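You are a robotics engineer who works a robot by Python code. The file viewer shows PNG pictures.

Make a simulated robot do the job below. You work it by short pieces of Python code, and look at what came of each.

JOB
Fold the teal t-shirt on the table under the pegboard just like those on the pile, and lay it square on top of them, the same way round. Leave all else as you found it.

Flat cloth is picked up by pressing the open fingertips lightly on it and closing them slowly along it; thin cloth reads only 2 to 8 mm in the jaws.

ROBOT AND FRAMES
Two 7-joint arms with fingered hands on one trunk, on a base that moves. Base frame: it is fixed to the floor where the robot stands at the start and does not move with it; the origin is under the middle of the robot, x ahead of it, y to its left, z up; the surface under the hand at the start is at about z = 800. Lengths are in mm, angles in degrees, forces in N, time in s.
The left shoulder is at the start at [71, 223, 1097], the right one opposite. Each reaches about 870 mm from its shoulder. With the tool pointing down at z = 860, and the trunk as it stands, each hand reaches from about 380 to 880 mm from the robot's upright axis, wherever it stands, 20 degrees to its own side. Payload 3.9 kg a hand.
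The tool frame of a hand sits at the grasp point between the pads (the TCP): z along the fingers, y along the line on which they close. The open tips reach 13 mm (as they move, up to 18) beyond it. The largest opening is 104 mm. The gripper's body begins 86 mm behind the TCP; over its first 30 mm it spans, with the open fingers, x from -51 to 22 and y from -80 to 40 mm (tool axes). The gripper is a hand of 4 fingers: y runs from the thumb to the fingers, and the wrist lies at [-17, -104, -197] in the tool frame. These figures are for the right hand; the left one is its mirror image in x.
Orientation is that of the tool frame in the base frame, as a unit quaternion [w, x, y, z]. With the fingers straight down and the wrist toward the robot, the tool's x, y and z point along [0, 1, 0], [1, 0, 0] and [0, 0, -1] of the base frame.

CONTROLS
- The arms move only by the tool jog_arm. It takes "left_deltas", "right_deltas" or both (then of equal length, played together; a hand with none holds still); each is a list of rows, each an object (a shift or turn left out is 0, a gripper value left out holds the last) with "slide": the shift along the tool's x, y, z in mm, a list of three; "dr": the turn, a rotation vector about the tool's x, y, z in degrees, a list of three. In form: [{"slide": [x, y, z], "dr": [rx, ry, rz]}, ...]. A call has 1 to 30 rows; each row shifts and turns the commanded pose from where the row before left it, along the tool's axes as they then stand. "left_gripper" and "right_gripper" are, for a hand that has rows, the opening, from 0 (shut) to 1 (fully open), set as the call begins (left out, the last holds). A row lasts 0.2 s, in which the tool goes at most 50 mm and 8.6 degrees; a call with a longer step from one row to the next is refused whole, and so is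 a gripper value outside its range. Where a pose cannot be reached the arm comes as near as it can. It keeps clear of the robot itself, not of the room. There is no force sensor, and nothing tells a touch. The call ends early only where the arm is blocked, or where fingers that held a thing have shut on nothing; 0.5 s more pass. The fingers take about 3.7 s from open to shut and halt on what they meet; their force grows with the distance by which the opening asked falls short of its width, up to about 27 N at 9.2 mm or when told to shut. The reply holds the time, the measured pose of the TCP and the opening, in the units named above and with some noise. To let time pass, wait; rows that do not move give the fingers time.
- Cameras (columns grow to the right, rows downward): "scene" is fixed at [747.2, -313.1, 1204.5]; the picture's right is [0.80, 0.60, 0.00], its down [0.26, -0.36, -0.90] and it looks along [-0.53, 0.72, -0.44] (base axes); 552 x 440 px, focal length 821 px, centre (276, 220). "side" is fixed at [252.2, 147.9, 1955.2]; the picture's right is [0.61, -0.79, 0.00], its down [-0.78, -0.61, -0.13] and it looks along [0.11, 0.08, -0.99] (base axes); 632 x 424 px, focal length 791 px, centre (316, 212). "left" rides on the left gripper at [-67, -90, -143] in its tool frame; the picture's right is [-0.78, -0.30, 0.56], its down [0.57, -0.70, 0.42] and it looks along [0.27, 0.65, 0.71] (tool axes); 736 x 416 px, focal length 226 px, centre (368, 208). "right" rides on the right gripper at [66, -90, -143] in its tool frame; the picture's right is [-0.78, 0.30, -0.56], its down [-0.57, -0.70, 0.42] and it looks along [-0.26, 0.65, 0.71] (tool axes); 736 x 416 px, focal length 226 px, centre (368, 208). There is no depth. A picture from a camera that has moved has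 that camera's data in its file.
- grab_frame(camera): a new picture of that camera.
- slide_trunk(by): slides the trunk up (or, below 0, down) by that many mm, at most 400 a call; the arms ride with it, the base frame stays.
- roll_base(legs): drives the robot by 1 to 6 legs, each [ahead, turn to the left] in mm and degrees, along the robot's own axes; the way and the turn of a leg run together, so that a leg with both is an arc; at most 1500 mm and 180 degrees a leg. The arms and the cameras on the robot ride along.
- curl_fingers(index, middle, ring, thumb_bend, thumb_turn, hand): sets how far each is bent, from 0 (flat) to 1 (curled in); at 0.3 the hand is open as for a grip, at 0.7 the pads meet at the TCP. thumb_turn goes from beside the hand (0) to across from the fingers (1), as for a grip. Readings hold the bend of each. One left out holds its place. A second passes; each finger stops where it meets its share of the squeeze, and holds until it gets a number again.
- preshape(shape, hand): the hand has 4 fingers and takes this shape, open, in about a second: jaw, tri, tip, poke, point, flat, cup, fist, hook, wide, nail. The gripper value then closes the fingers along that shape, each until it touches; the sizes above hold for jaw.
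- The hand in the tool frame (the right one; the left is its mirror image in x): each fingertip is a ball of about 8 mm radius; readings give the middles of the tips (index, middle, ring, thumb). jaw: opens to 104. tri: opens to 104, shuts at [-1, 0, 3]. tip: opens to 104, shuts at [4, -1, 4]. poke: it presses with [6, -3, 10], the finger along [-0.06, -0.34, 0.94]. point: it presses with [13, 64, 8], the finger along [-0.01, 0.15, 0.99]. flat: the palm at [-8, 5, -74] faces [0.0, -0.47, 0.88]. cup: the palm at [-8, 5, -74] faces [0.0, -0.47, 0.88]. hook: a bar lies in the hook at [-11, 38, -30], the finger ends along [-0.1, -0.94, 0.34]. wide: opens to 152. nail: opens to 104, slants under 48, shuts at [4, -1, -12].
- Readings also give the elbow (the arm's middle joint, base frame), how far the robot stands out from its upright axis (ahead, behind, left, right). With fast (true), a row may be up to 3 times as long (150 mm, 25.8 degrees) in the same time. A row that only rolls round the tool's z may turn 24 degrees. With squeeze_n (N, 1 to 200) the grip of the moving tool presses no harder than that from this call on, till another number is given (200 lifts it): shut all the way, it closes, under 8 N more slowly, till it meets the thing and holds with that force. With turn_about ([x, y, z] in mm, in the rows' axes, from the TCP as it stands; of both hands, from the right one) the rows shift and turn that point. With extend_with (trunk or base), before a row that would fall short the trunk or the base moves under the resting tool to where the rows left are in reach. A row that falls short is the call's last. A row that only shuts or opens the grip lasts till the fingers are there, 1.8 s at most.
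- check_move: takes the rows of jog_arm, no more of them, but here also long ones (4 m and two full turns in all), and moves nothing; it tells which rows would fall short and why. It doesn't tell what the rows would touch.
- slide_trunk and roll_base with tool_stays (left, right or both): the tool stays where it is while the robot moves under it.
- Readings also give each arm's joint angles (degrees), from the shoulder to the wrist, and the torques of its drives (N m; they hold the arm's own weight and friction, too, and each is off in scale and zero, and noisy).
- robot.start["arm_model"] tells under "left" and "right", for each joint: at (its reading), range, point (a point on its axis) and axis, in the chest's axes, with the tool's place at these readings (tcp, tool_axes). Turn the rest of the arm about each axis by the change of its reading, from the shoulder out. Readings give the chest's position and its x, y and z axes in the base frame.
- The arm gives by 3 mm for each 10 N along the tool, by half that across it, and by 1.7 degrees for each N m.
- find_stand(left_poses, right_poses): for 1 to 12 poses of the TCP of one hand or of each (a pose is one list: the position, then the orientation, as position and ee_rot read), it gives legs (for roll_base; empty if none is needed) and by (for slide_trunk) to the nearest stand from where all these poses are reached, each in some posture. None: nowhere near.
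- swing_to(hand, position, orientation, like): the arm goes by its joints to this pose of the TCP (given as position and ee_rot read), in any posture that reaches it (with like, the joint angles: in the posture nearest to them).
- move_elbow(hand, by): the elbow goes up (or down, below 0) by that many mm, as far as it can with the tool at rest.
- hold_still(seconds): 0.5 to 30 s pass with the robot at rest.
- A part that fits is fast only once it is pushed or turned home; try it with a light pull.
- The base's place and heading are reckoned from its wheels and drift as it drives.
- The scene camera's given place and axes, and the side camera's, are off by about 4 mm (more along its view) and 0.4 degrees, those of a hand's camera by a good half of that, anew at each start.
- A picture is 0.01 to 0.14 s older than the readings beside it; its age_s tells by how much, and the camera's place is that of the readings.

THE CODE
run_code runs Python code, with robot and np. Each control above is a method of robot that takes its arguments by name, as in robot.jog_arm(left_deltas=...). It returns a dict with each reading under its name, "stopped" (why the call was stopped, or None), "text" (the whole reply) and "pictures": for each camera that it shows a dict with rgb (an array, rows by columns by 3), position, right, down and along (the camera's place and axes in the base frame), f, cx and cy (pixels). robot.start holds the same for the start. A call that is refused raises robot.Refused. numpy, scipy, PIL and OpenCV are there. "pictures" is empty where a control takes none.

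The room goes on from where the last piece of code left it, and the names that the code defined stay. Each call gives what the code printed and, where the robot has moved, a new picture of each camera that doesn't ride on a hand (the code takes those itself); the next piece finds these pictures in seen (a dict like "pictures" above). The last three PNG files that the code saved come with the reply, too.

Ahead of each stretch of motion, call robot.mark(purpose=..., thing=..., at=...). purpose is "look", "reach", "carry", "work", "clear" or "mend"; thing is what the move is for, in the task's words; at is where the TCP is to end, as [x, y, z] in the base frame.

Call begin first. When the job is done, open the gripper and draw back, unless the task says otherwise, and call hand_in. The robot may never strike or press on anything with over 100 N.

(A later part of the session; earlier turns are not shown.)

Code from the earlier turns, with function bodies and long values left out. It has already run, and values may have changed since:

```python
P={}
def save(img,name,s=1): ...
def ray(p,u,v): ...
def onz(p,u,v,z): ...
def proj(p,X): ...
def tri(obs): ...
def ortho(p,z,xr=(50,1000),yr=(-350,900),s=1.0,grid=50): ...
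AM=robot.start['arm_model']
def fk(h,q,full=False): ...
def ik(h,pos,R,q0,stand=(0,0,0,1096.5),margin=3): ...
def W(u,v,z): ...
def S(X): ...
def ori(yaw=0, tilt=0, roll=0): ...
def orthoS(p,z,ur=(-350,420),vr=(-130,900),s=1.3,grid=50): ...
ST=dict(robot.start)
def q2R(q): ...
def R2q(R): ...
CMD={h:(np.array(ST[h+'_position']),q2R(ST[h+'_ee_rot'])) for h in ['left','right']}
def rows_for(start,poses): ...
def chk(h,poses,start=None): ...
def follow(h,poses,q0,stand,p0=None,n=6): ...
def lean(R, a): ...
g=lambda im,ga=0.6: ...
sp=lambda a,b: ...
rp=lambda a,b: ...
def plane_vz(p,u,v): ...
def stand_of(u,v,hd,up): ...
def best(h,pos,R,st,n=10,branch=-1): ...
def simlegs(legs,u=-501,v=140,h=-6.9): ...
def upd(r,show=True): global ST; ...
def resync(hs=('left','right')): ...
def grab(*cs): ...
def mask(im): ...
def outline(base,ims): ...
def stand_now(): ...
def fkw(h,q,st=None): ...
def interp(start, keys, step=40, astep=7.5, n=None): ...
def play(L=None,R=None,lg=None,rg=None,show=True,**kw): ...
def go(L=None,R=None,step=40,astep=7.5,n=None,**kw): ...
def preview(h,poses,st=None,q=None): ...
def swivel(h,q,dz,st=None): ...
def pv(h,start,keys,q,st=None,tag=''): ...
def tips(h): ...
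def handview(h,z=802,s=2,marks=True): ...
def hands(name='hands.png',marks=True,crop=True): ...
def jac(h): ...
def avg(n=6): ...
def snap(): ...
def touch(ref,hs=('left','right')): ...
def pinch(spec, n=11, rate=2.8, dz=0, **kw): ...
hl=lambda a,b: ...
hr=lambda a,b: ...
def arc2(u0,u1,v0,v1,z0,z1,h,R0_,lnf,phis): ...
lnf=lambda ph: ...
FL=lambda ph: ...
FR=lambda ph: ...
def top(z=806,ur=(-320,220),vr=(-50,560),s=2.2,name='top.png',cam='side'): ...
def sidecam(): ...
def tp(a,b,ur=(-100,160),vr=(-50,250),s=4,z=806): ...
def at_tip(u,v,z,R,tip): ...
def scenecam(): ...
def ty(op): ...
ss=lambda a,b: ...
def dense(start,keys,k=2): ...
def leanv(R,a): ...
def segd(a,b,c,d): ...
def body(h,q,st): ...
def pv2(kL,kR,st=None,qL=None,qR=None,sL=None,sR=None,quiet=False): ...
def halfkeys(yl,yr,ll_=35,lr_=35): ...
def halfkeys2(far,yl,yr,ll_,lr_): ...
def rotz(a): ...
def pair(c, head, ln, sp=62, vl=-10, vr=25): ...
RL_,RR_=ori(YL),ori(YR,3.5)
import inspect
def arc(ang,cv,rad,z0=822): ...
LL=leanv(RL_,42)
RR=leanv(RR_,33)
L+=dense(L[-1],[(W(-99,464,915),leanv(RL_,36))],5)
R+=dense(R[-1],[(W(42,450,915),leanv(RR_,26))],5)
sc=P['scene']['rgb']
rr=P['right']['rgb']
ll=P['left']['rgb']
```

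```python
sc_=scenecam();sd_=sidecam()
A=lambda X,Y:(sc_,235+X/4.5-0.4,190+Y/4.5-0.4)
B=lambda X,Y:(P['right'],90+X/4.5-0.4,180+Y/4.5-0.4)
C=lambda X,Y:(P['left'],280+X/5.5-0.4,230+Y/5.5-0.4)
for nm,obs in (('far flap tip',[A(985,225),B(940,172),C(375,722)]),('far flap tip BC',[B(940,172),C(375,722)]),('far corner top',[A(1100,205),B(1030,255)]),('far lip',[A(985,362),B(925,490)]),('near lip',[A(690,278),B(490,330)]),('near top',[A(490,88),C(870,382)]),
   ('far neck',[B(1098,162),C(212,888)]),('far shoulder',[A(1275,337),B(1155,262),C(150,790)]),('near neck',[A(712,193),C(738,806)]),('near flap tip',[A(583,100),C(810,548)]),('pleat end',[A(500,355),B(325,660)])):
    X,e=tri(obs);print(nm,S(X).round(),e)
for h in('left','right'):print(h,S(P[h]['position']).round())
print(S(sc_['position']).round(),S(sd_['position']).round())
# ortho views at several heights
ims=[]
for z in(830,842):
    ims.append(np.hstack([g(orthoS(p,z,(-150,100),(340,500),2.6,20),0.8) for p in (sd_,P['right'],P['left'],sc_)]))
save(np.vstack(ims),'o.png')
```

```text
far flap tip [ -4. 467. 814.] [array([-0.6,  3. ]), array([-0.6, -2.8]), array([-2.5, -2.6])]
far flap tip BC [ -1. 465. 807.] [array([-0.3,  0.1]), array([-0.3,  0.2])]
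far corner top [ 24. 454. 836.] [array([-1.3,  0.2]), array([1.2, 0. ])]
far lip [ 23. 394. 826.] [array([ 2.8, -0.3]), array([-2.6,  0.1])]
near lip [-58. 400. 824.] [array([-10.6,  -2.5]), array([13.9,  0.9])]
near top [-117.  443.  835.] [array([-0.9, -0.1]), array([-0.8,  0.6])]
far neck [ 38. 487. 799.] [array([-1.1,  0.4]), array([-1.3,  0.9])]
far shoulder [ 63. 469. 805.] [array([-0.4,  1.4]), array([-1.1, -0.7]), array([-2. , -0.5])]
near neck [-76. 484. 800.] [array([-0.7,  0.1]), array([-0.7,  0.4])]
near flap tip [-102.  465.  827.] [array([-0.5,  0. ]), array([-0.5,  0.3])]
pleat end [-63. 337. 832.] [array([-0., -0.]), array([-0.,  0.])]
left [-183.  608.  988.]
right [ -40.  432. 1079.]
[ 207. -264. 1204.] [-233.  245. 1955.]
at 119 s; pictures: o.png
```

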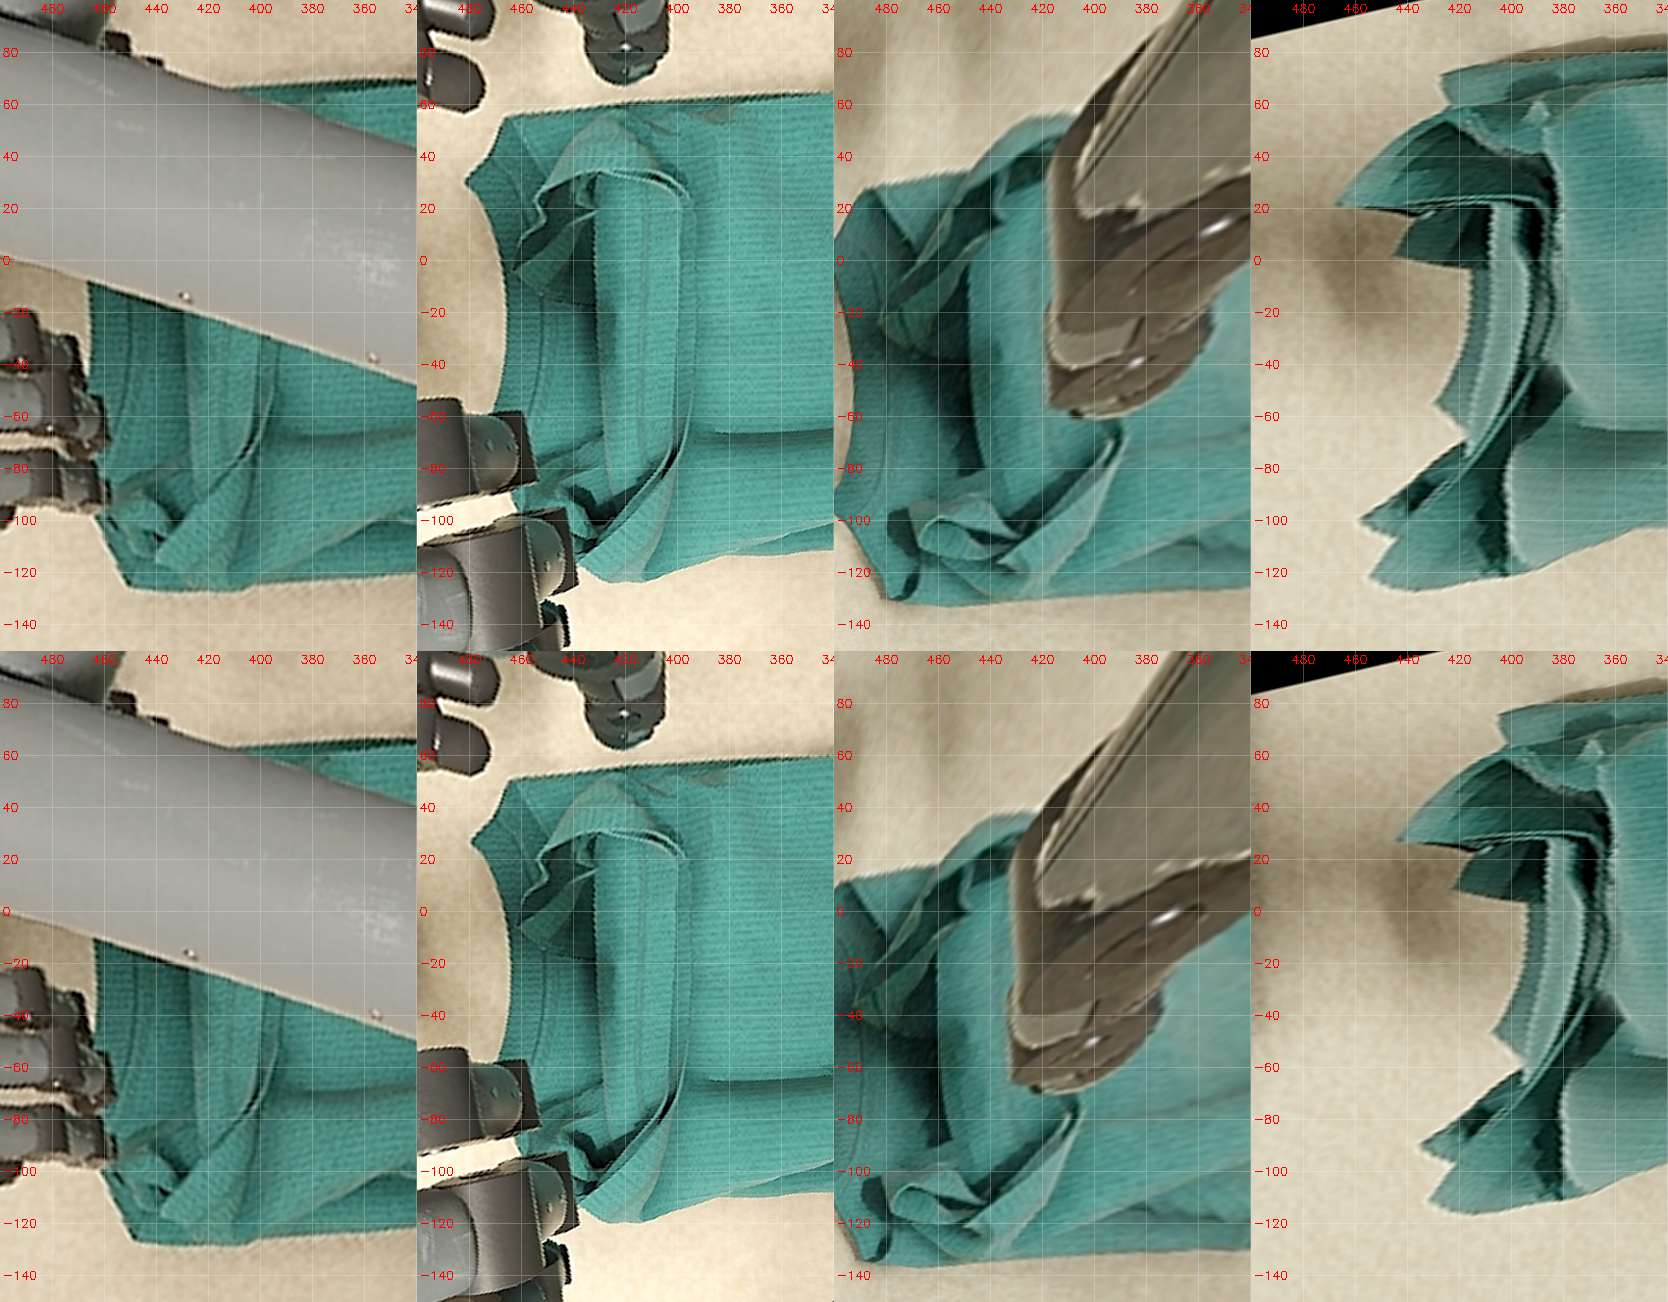

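```python
Rs=leanv(ori(-86),4)
tipM=np.array([11,ty(47),4.0])
def sw(v,z,u=-31,R=None):return at_tip(u,v,z,Rs if R is None else R,tipM)
kL=[sw(392,870,R=leanv(ori(-85),10)),sw(382,848),sw(384,831),sw(425,830),sw(476,829)]
for k in kL:print(S(k[0]).round(1))
for tgt in [(W(60,330,945),leanv(ori(60),5)),(W(40,280,945),ori(35)),(W(0,235,940),ori(0))]:
    print('--');pv2(kL,[tgt]*5)
```

```text
[-44.7 422.4 868.7]
[-44.1 412.6 849.9]
[-44.1 414.6 832.9]
[-44.1 455.6 831.9]
[-44.1 506.6 830.9]
--
[-45. 422. 869.] [ 60. 330. 945.] err 0 0 marg (41, 4) (49, 4) clear 68 elL [-309.  728. 1194.] elR [-175.  -39. 1193.] minv -39
[-44. 413. 850.] [ 60. 330. 945.] err 0 0 marg (42, 4) (49, 4) clear 71 elL [-295.  716. 1189.] elR [-175.  -39. 1193.] minv -39
[-44. 415. 833.] [ 60. 330. 945.] err 0 0 marg (44, 4) (49, 4) clear 77 elL [-294.  711. 1181.] elR [-175.  -39. 1193.] minv -39
[-44. 456. 832.] [ 60. 330. 945.] err 0 0 marg (46, 4) (49, 4) clear 91 elL [-307.  723. 1189.] elR [-175.  -39. 1193.] minv -39
[-44. 507. 831.] [ 60. 330. 945.] err 0 0 marg (50, 4) (49, 4) clear 127 elL [-320.  735. 1197.] elR [-175.  -39. 1193.] minv -39
--
[-45. 422. 869.] [ 40. 280. 945.] err 0 0 marg (41, 4) (36, 4) clear 69 elL [-308.  728. 1196.] elR [-222.  -90. 1165.] minv -90
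[-44. 413. 850.] [ 40. 280. 945.] err 0 0 marg (42, 4) (36, 4) clear 98 elL [-293.  717. 1191.] elR [-222.  -90. 1165.] minv -90
[-44. 415. 833.] [ 40. 280. 945.] err 0 0 marg (44, 4) (36, 4) clear 104 elL [-293.  711. 1183.] elR [-222.  -90. 1165.] minv -90
[-44. 456. 832.] [ 40. 280. 945.] err 0 0 marg (46, 4) (36, 4) clear 122 elL [-306.  724. 1190.] elR [-222.  -90. 1165.] minv -90
[-44. 507. 831.] [ 40. 280. 945.] err 0 0 marg (50, 4) (36, 4) clear 164 elL [-318.  735. 1198.] elR [-222.  -90. 1165.] minv -90
--
[-45. 422. 869.] [  0. 235. 940.] err 0 0 marg (41, 4) (28, 4) clear 67 elL [-307.  728. 1196.] elR [-249.  -99. 1142.] minv -99
[-44. 413. 850.] [  0. 235. 940.] err 0 0 marg (42, 4) (28, 4) clear 127 elL [-293.  717. 1191.] elR [-249.  -99. 1142.] minv -99
[-44. 415. 833.] [  0. 235. 940.] err 0 0 marg (44, 4) (28, 4) clear 132 elL [-293.  712. 1183.] elR [-249.  -99. 1142.] minv -99
[-44. 456. 832.] [  0. 235. 940.] err 0 0 marg (46, 4) (28, 4) clear 152 elL [-305.  724. 1191.] elR [-249.  -99. 1142.] minv -99
[-44. 507. 831.] [  0. 235. 940.] err 0 0 marg (50, 4) (28, 4) clear 197 elL [-318.  735. 1199.] elR [-249.  -99. 1142.] minv -99
at 119 s; pictures: none, as the robot has not moved
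```

```python
robot.mark(purpose="mend",thing="curled hem of the teal t-shirt",at=list(map(float,kL[4][0])))
tR=(W(45,295,945),ori(42))
L=interp(CMD['left'],[kL[0],sw(382,846)],25,6);n=max(len(L),len(interp(CMD['right'],[tR],35,7)))
L=interp(CMD['left'],[kL[0],sw(382,846)],25,6,n);R=interp(CMD['right'],[tR],n=n)
print(n);play(L,R,lg=0.45)
ref=snap();print(S(tips('left')[0]).round(1),S(tips('left')[1]).round(1),S(tips('left')[2]).round(1),S(tips('left')[3]).round(1))
grab('left','right','scene')
a=handview('left',z=826,s=3);b=handview('right',marks=False,s=3)
save(g(np.hstack([a[450:1150,850:1600],b[350:1050,300:1200]]),0.8),'h.png')
save(g(P['scene']['rgb'][150:410,235:535],0.8),'a.png',3.5)
```

```text
7
t 120.7 stopped None
left uvz [-44.3 412.3 849.2] open 45.6 q [36.3, 57.8, -64.5, 102.1, 95.8, -41.8, -56.4] elbow [-291.  718. 1195.]
right uvz [ 45.4 294.1 946.6] open 31.1 q [46.5, 42.3, -68.9, 105.2, 35.9, -51.5, 38.9] elbow [-207.  -84. 1179.]
[-51.8 380.6 847.5] [-31.5 381.5 847.5] [ -9.7 383.6 851.4] [-45.7 444.6 843.7]
at 121 s; pictures: scene, side, h.png, a.png
```

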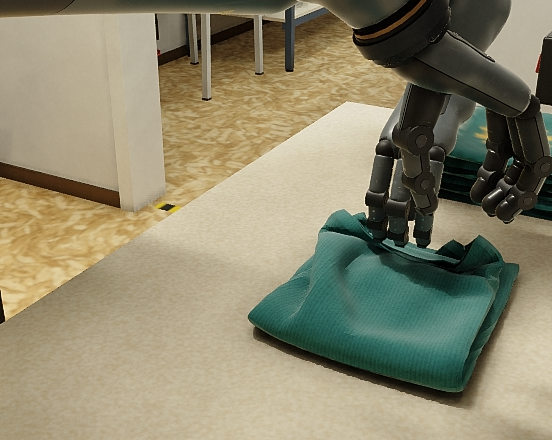

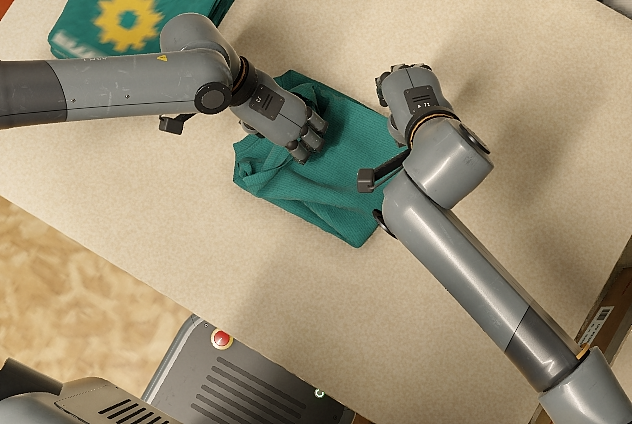

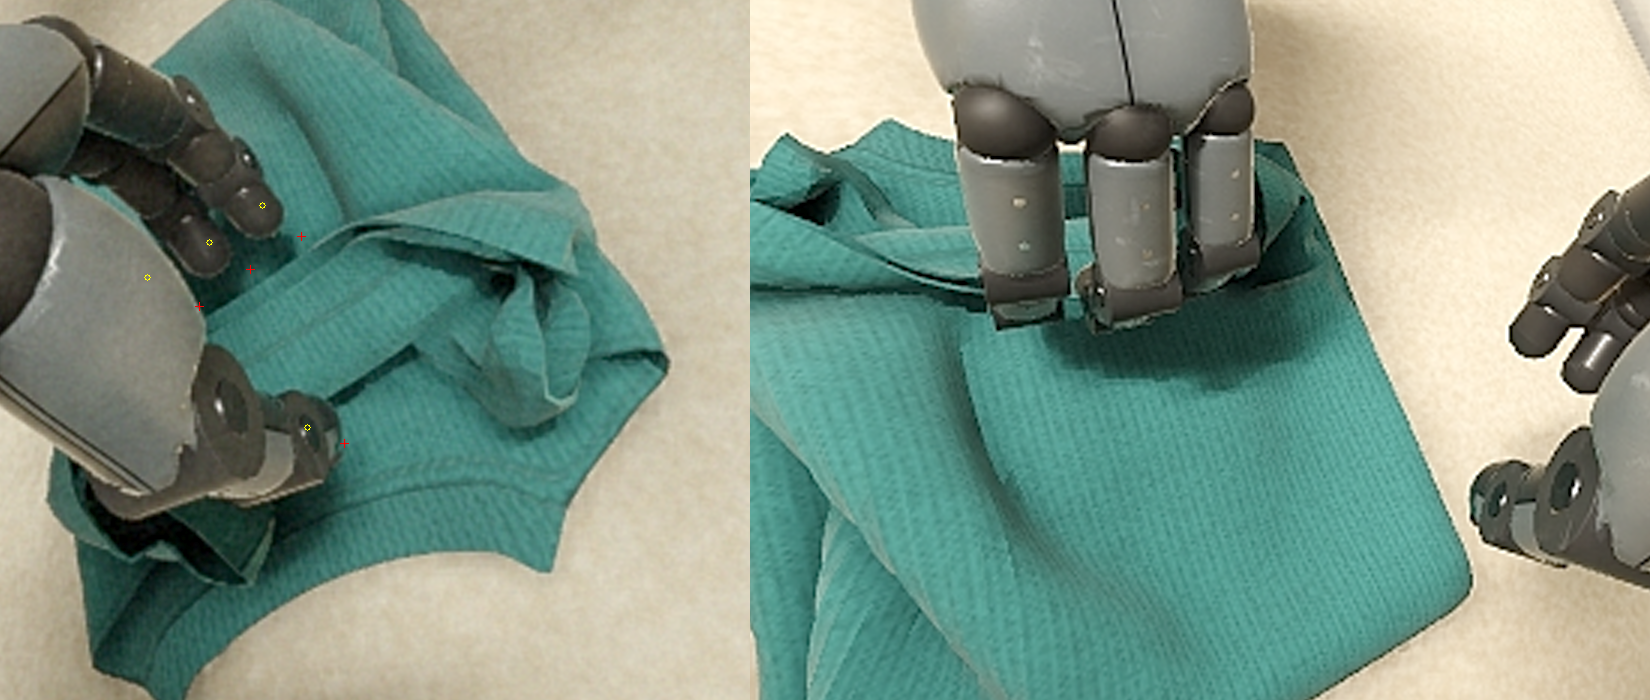

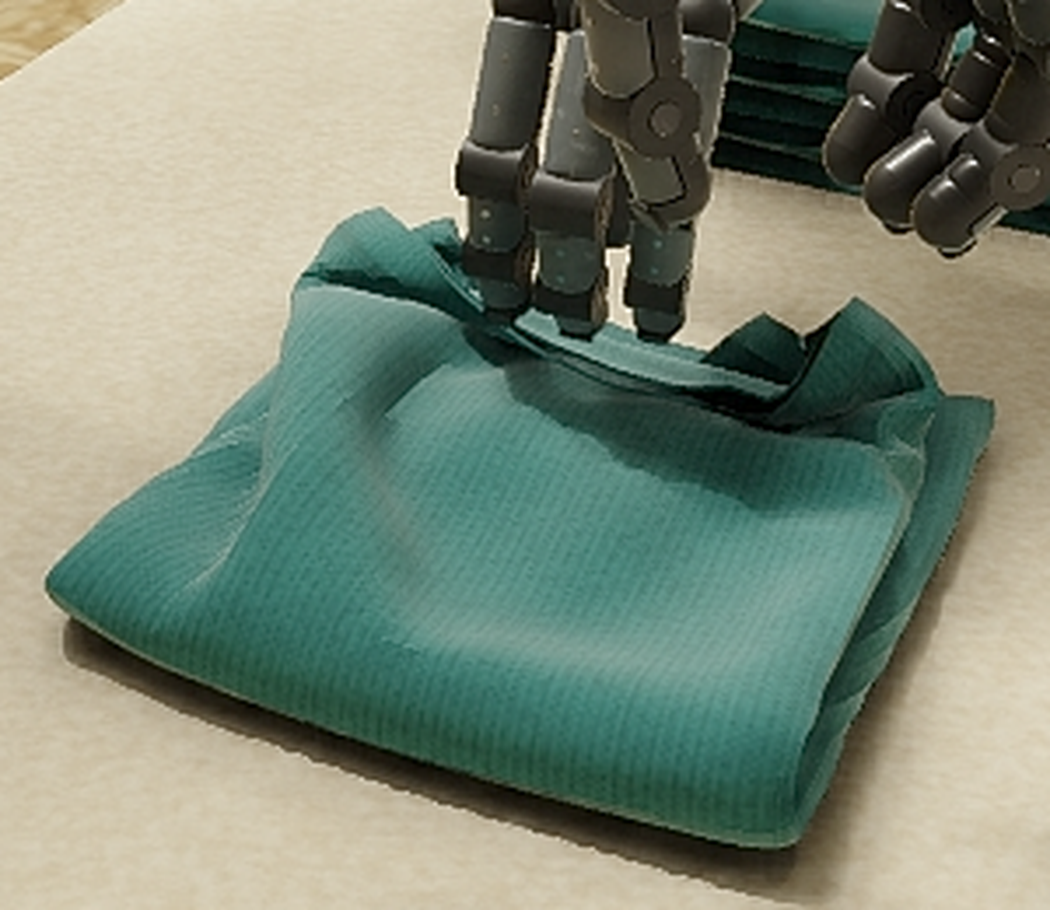

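```python
print(S(P['left']['position']).round(),S(P['right']['position']).round())
ims=[g(orthoS(P['left'],z,(-130,40),(350,490),3.6,10),0.7) for z in(818,824,830)]
save(np.hstack(ims),'o.png')
```

```text
[-117.  508.  986.] [ -67.  283. 1091.]
at 121 s; pictures: o.png
```

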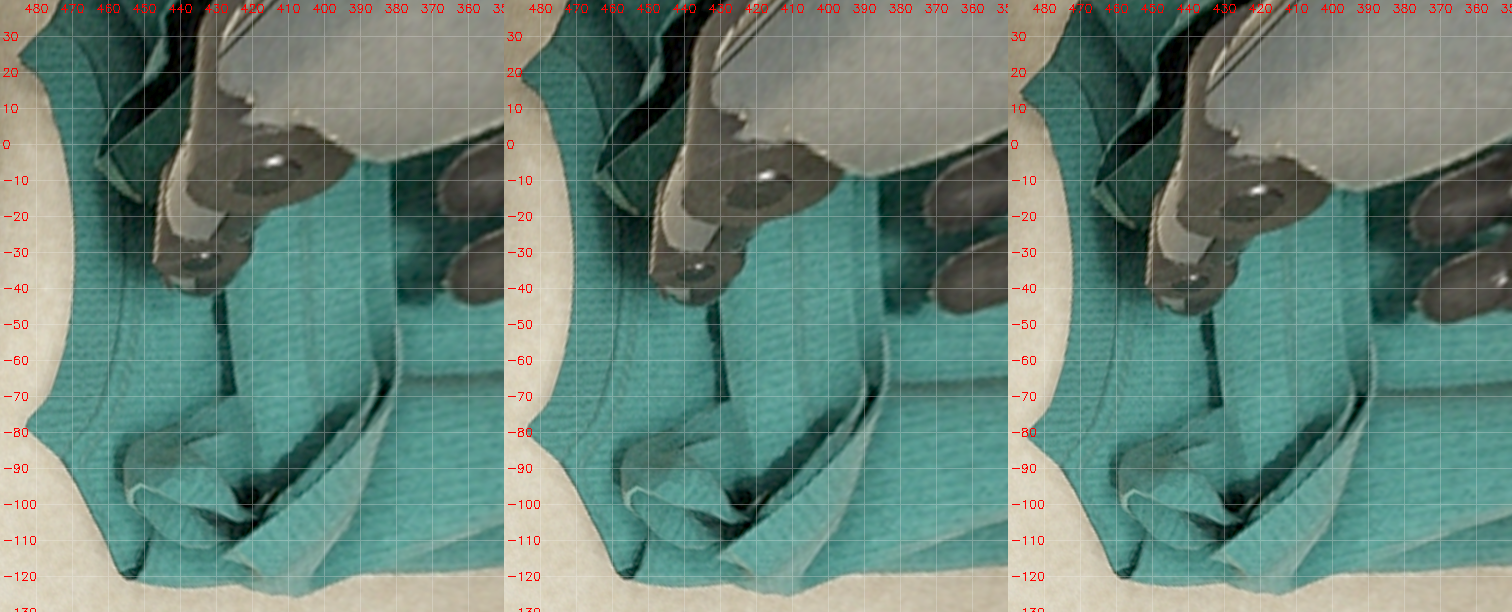

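```python
L=dense(CMD['left'],[sw(380,833)],2)+[sw(388,831.5),sw(397,831),sw(406,831.5),sw(415,832.5)]
play(L,None)
def look():
    grab('left','right','scene')
    a=handview('left',marks=False,s=3);b=handview('right',marks=False,s=3)
    save(g(np.hstack([a[450:1150,850:1600],b[350:1050,300:1200]]),0.8),'h.png')
    save(g(P['scene']['rgb'][150:410,235:535],0.8),'a.png',3.5)
look()
```

```text
t 122.3 stopped None
left uvz [-43.9 446.4 835.1] open 45.6 q [33.6, 58.9, -62.0, 98.6, 100.2, -43.6, -64.0] elbow [-302.  723. 1193.]
right uvz [ 45.3 294.3 946.4] open 31.1 q [46.6, 42.2, -69.0, 105.1, 36.0, -51.5, 38.8] elbow [-207.  -84. 1179.]
at 123 s; pictures: scene, side, h.png, a.png
```

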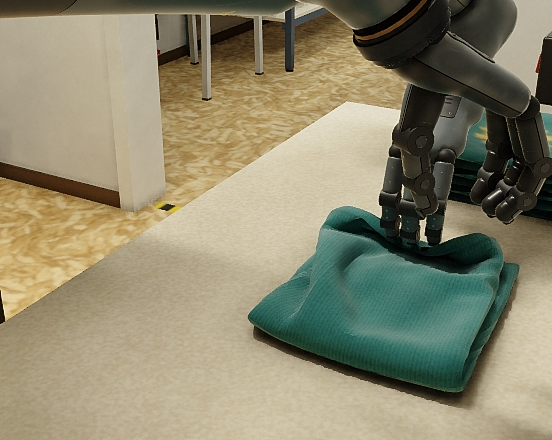

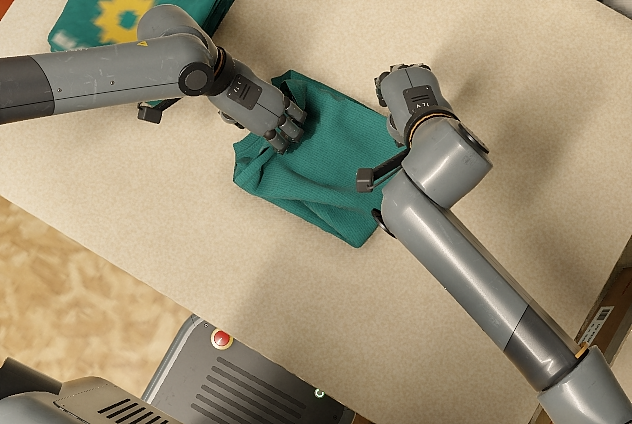

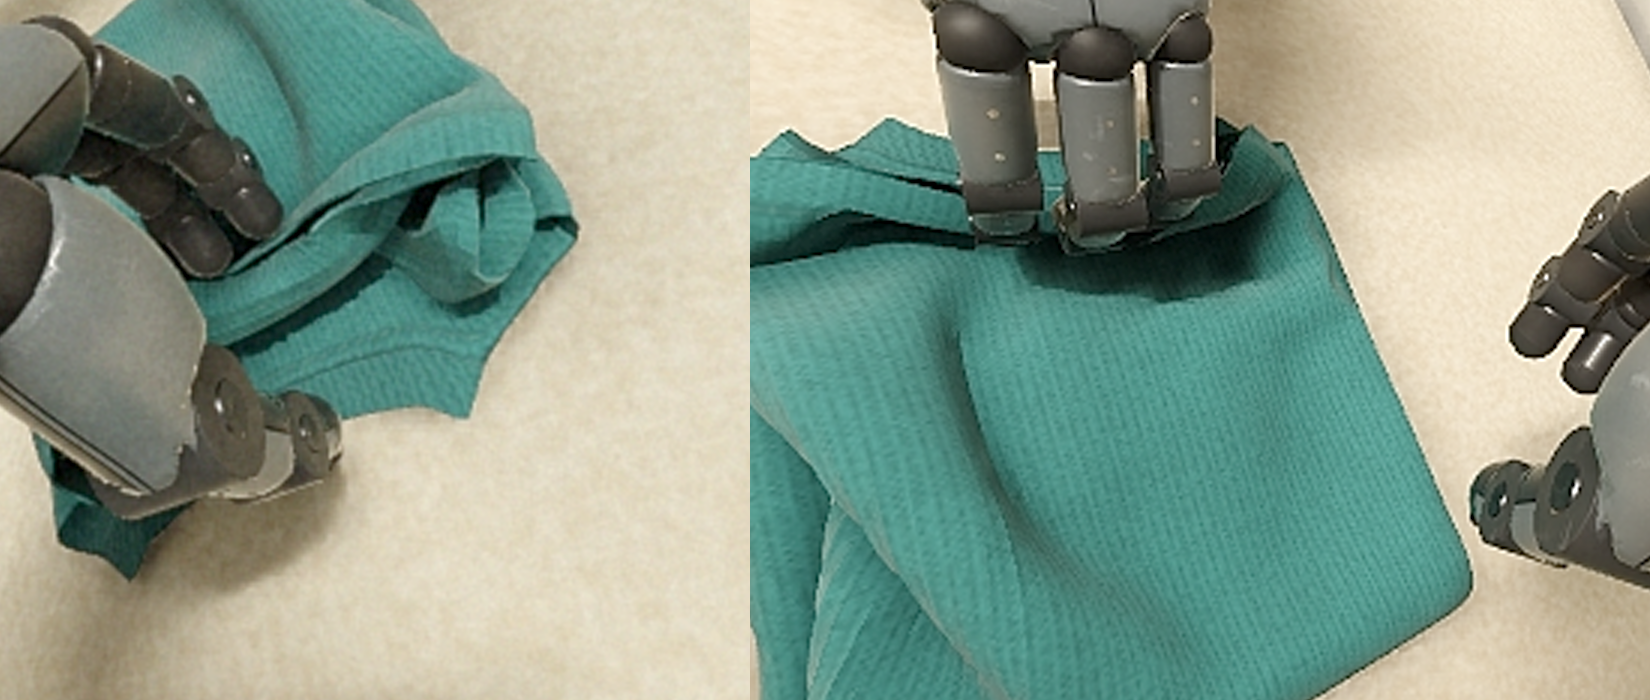

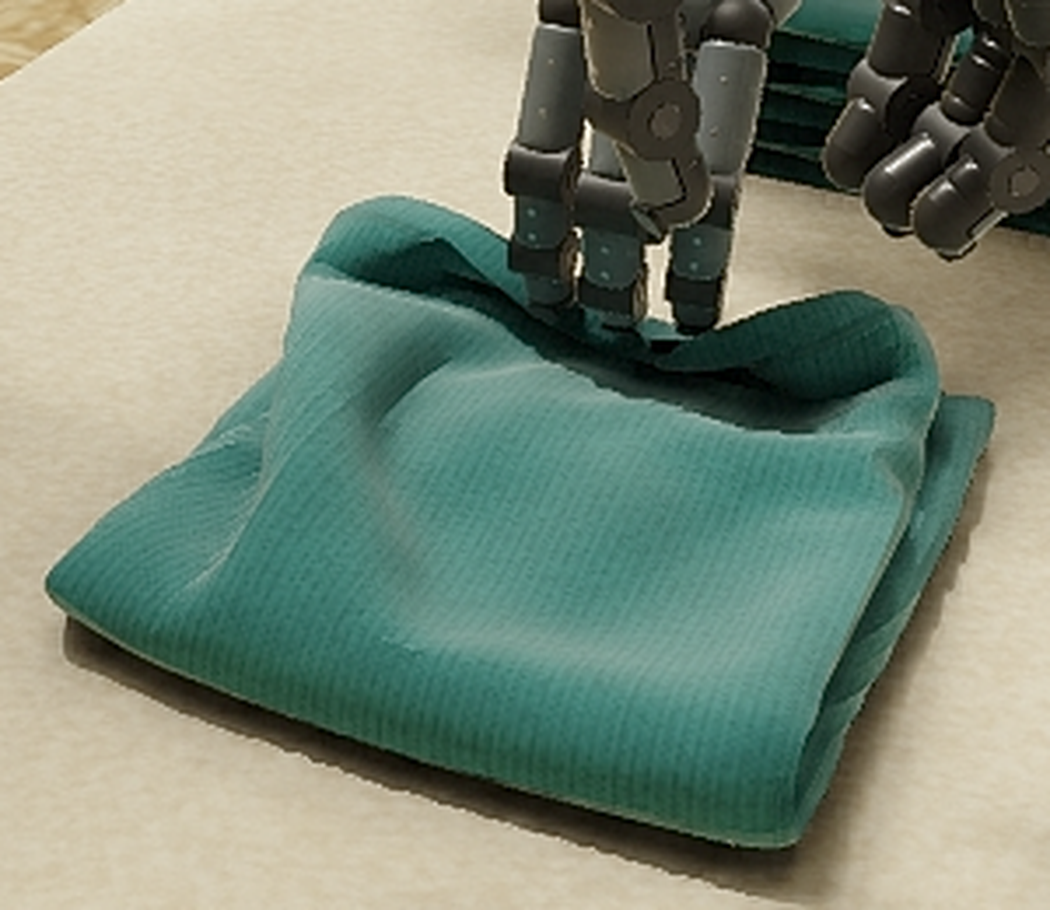

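```python
L=[sw(422,830),sw(431,828),sw(440,826.5),sw(449,825.5),sw(458,825),sw(466,824.5)]
play(L,None);look()
```

```text
t 124.1 stopped None
left uvz [-44.9 497.4 826.9] open 45.6 q [31.6, 61.8, -59.4, 94.3, 107.3, -46.7, -73.9] elbow [-313.  733. 1199.]
right uvz [ 45.4 294.3 946.3] open 31.1 q [46.6, 42.2, -69.0, 105.1, 36.0, -51.6, 38.8] elbow [-207.  -84. 1179.]
at 124 s; pictures: scene, side, h.png, a.png
```

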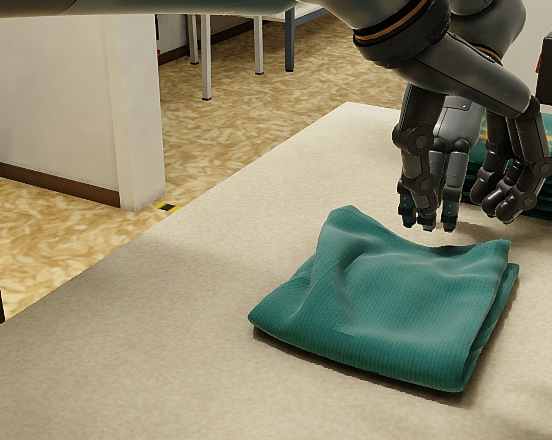

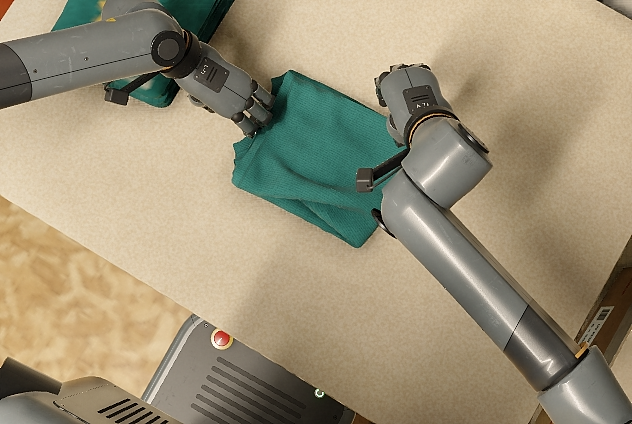

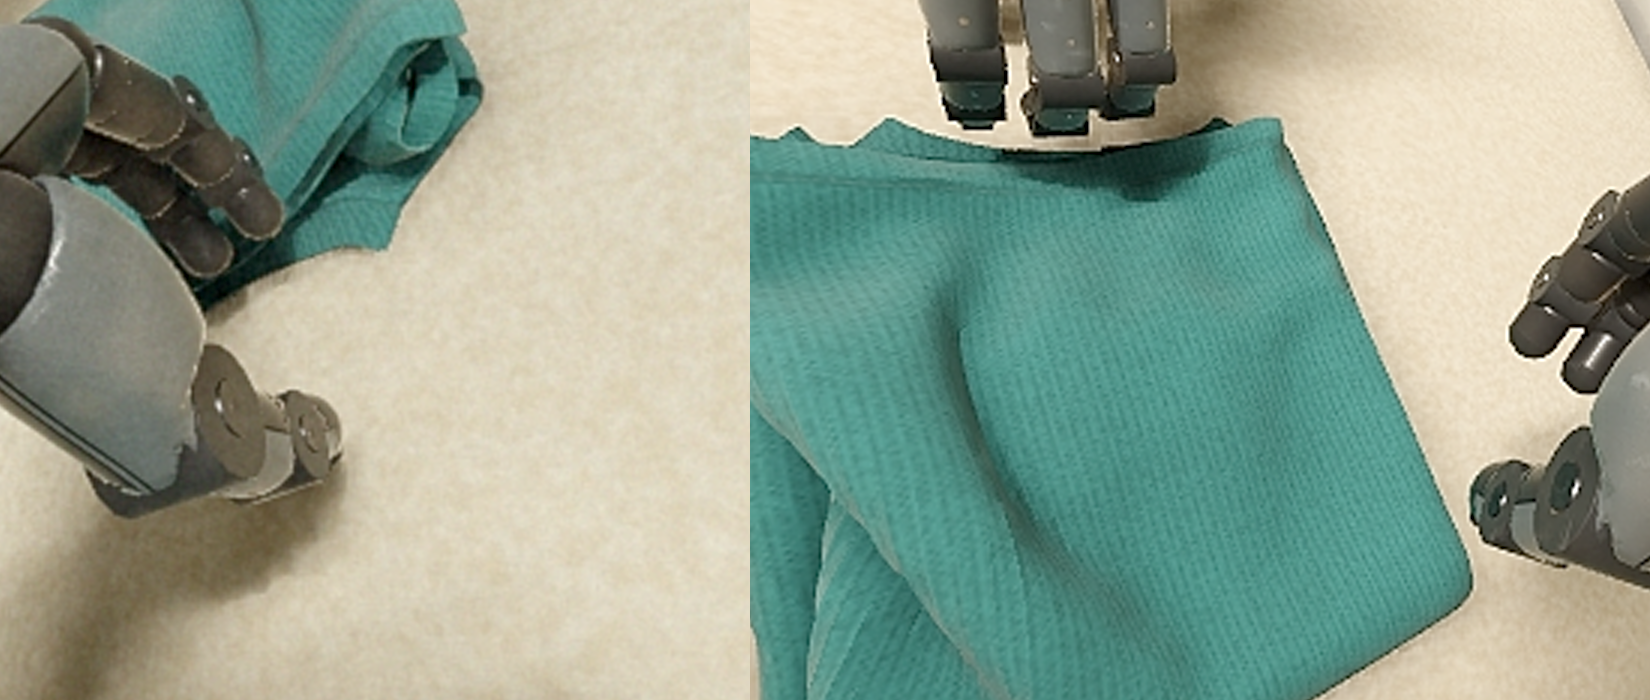

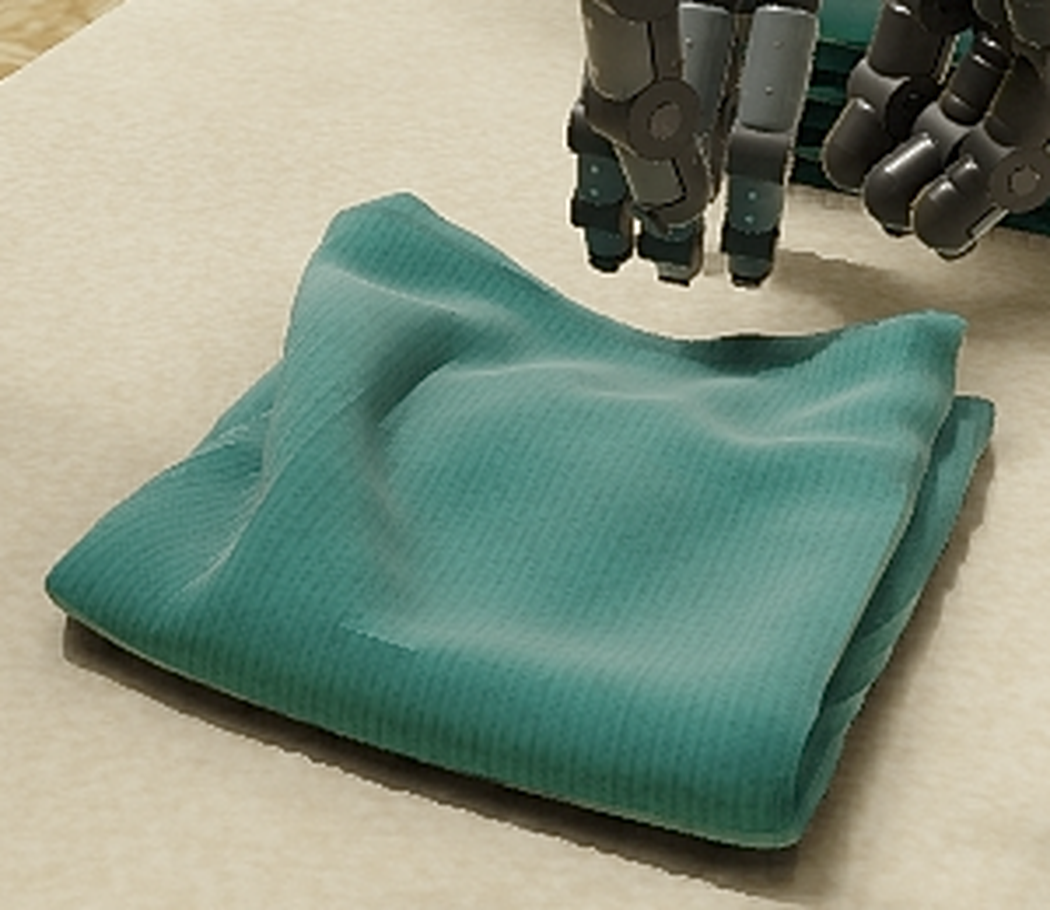

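```python
grab('side','right','scene')
save(g(orthoS(sidecam(),815,(-180,180),(190,850),2.4,20),0.8),'top.png')
save(np.hstack([g(orthoS(P['right'],815,(-150,110),(200,500),2.8,20),0.8),g(orthoS(scenecam(),815,(-150,110),(200,500),2.8,20),0.8)]),'o.png')
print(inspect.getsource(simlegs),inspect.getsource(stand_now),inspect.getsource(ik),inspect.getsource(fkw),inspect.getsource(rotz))
```

```text
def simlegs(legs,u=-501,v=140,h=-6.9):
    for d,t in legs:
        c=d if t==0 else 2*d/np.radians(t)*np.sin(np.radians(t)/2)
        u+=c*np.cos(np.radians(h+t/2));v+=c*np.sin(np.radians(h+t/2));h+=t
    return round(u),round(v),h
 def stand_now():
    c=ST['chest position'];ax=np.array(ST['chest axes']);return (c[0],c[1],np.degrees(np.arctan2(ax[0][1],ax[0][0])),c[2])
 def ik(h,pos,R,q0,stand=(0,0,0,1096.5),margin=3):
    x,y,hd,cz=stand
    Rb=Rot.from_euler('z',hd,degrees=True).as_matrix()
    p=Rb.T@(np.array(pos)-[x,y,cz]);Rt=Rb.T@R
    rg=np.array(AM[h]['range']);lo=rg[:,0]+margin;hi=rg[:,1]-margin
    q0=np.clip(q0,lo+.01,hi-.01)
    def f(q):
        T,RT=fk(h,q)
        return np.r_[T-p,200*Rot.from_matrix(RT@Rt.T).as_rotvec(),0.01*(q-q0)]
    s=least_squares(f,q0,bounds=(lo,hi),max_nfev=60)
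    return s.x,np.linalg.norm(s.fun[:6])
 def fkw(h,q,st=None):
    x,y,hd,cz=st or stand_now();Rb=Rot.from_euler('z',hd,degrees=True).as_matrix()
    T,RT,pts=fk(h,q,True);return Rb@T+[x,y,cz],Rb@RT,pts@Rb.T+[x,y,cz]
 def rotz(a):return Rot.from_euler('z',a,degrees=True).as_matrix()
at 124 s; pictures: top.png, o.png
```

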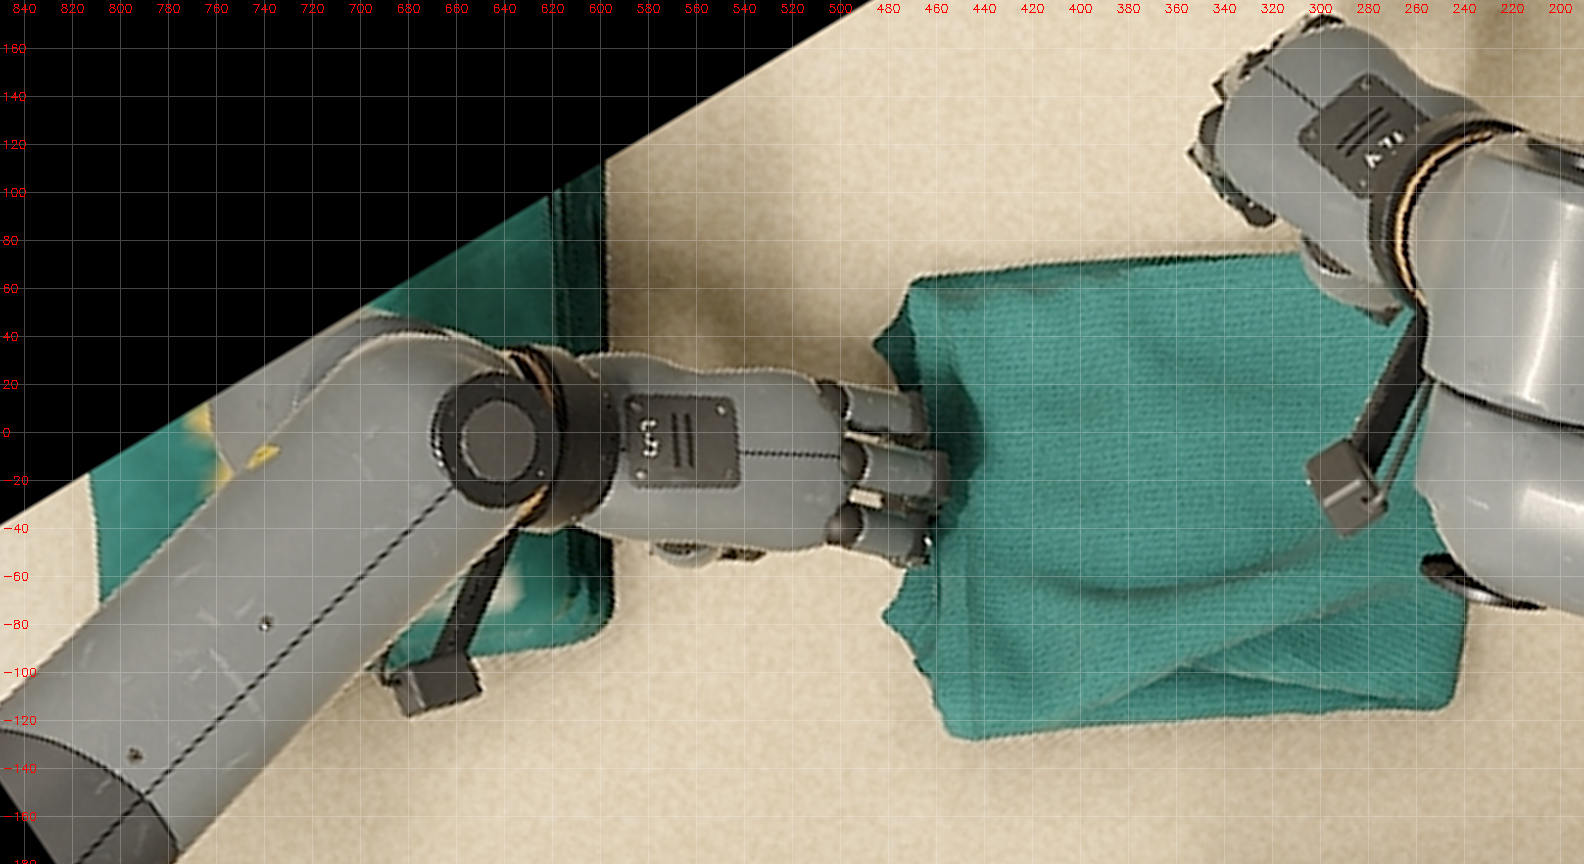

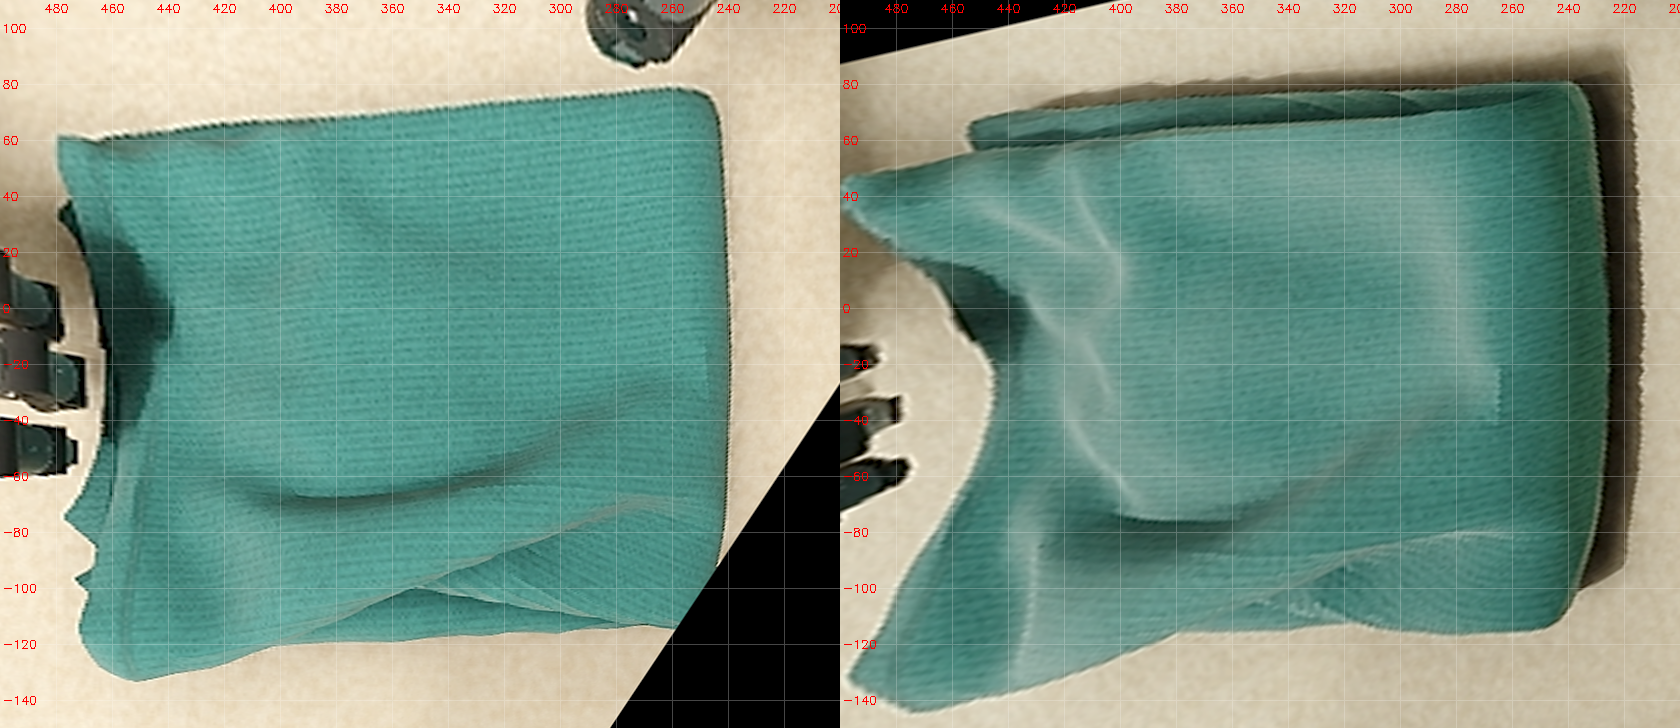

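```python
print({h:AM[h]['range'] for h in AM})
print([k for k in ST.keys()])
print(ST.get('stands out') or [ (k,ST[k]) for k in ST if 'out' in k or 'base' in k])
for vl,vr in((-10,15),(-15,15),(-10,22),(-18,12),(-5,25)):
    print('==',vl,vr)
    a=pair((-19,300,905),-88,-15,64,vl,vr);b=pair((-19,245,870),-88,-30,64,vl,vr);c=pair((-19,247,822),-88,-30,64,vl,vr)
    l0=(W(-25,480,880),leanv(ori(-88),0));r0=(W(-20,270,940),ori(0))
    pv2([l0,a[0],b[0],c[0]],[r0,a[1],b[1],c[1]])
```

```text
{'left': [[-66.0, 170.0], [-23.0, 147.0], [-147.0, 147.0], [2.0, 144.0], [-164.0, 164.0], [-115.0, 115.0], [-172.0, 172.0]], 'right': [[-66.0, 170.0], [-23.0, 147.0], [-147.0, 147.0], [2.0, 144.0], [-164.0, 164.0], [-115.0, 115.0], [-172.0, 172.0]]}
['stopped', 'text', 't', 'left_position', 'left_ee_rot', 'left_opening', 'left_shape', 'left_bend', 'left_fingertips', 'left_joint angles', 'left_joint torques', 'left_elbow', 'right_position', 'right_ee_rot', 'right_opening', 'right_shape', 'right_bend', 'right_fingertips', 'right_joint angles', 'right_joint torques', 'right_elbow', 'trunk travel left (down, up)', 'robot x, y, heading', 'stands out', 'chest position', 'chest axes', 'pictures', 'arm_model', 'taken', 'stopped (right hand)', 'right hand out of reach, approached as far as the arm can', "right joints allow a turn about the tool's z of", "left joints allow a turn about the tool's z of"]
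[630.0, 240.0, 520.0, 430.0]
== -10 15
[-25. 480. 880.] [-20. 270. 940.] err 0 0 marg (43, 4) (29, 4) clear 149 elL [-295.  735. 1224.] elR [-255.  -69. 1116.] minv -86
[ 45. 302. 905.] [-83. 298. 905.] err 0 0 marg (50, 6) (3, 6) clear -2 elL [-173.  578. 1215.] elR [-391.  130. 1039.] minv -58
[ 45. 247. 870.] [-83. 243. 870.] err 0 0 marg (30, 2) (16, 6) clear -2 elL [-164.  461. 1211.] elR [-437.   88. 1028.] minv 88
[ 45. 249. 822.] [-83. 245. 822.] err 0 0 marg (21, 2) (20, 2) clear -2 elL [-182.  421. 1192.] elR [-439.   83. 1027.] minv 83
== -15 15
[-25. 480. 880.] [-20. 270. 940.] err 0 0 marg (43, 4) (29, 4) clear 149 elL [-295.  735. 1224.] elR [-255.  -69. 1116.] minv -86
[ 45. 302. 905.] [-83. 298. 905.] err 0 0 marg (47, 6) (3, 6) clear 7 elL [-170.  569. 1216.] elR [-391.  130. 1039.] minv -58
[ 45. 247. 870.] [-83. 243. 870.] err 0 0 marg (27, 2) (16, 6) clear 7 elL [-166.  444. 1213.] elR [-437.   88. 1028.] minv 88
[ 45. 249. 822.] [-83. 245. 822.] err 2 0 marg (13, 2) (20, 2) clear 5 elL [-195.  379. 1199.] elR [-439.   83. 1027.] minv 83
== -10 22
[-25. 480. 880.] [-20. 270. 940.] err 0 0 marg (43, 4) (29, 4) clear 149 elL [-295.  735. 1224.] elR [-255.  -69. 1116.] minv -86
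[ 45. 302. 905.] [-83. 298. 905.] err 0 0 marg (50, 6) (3, 6) clear 10 elL [-173.  578. 1215.] elR [-369.   89. 1034.] minv -58
[ 45. 247. 870.] [-83. 243. 870.] err 0 0 marg (30, 2) (19, 6) clear 12 elL [-164.  461. 1211.] elR [-423.   34. 1027.] minv 34
[ 45. 249. 822.] [-83. 245. 822.] err 0 0 marg (21, 2) (26, 6) clear 12 elL [-182.  421. 1192.] elR [-426.   32. 1027.] minv 32
== -18 12
[-25. 480. 880.] [-20. 270. 940.] err 0 0 marg (43, 4) (29, 4) clear 149 elL [-295.  735. 1224.] elR [-255.  -69. 1116.] minv -86
[ 45. 302. 905.] [-83. 298. 905.] err 0 0 marg (46, 6) (3, 6) clear 7 elL [-168.  562. 1217.] elR [-396.  145. 1043.] minv -58
[ 45. 247. 870.] [-83. 243. 870.] err 0 0 marg (25, 2) (15, 6) clear 7 elL [-168.  431. 1214.] elR [-439.  107. 1031.] minv 107
[ 45. 249. 822.] [-83. 245. 822.] err 5 0 marg (13, 2) (16, 2) clear 2 elL [-195.  379. 1199.] elR [-441.  101. 1030.] minv 101
== -5 25
[-25. 480. 880.] [-20. 270. 940.] err 0 0 marg (43, 4) (29, 4) clear 149 elL [-295.  735. 1224.] elR [-255.  -69. 1116.] minv -86
[ 45. 302. 905.] [-83. 298. 905.] err 0 0 marg (53, 6) (3, 6) clear 7 elL [-177.  587. 1214.] elR [-353.   66. 1036.] minv -59
[ 45. 247. 870.] [-83. 243. 870.] err 0 0 marg (33, 2) (20, 6) clear 10 elL [-163.  474. 1210.] elR [-409.    4. 1031.] minv 4
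[ 45. 249. 822.] [-83. 245. 822.] err 0 0 marg (26, 2) (28, 6) clear 10 elL [-178.  443. 1190.] elR [-413.    3. 1031.] minv 3
at 124 s; pictures: none, as the robot has not moved
```

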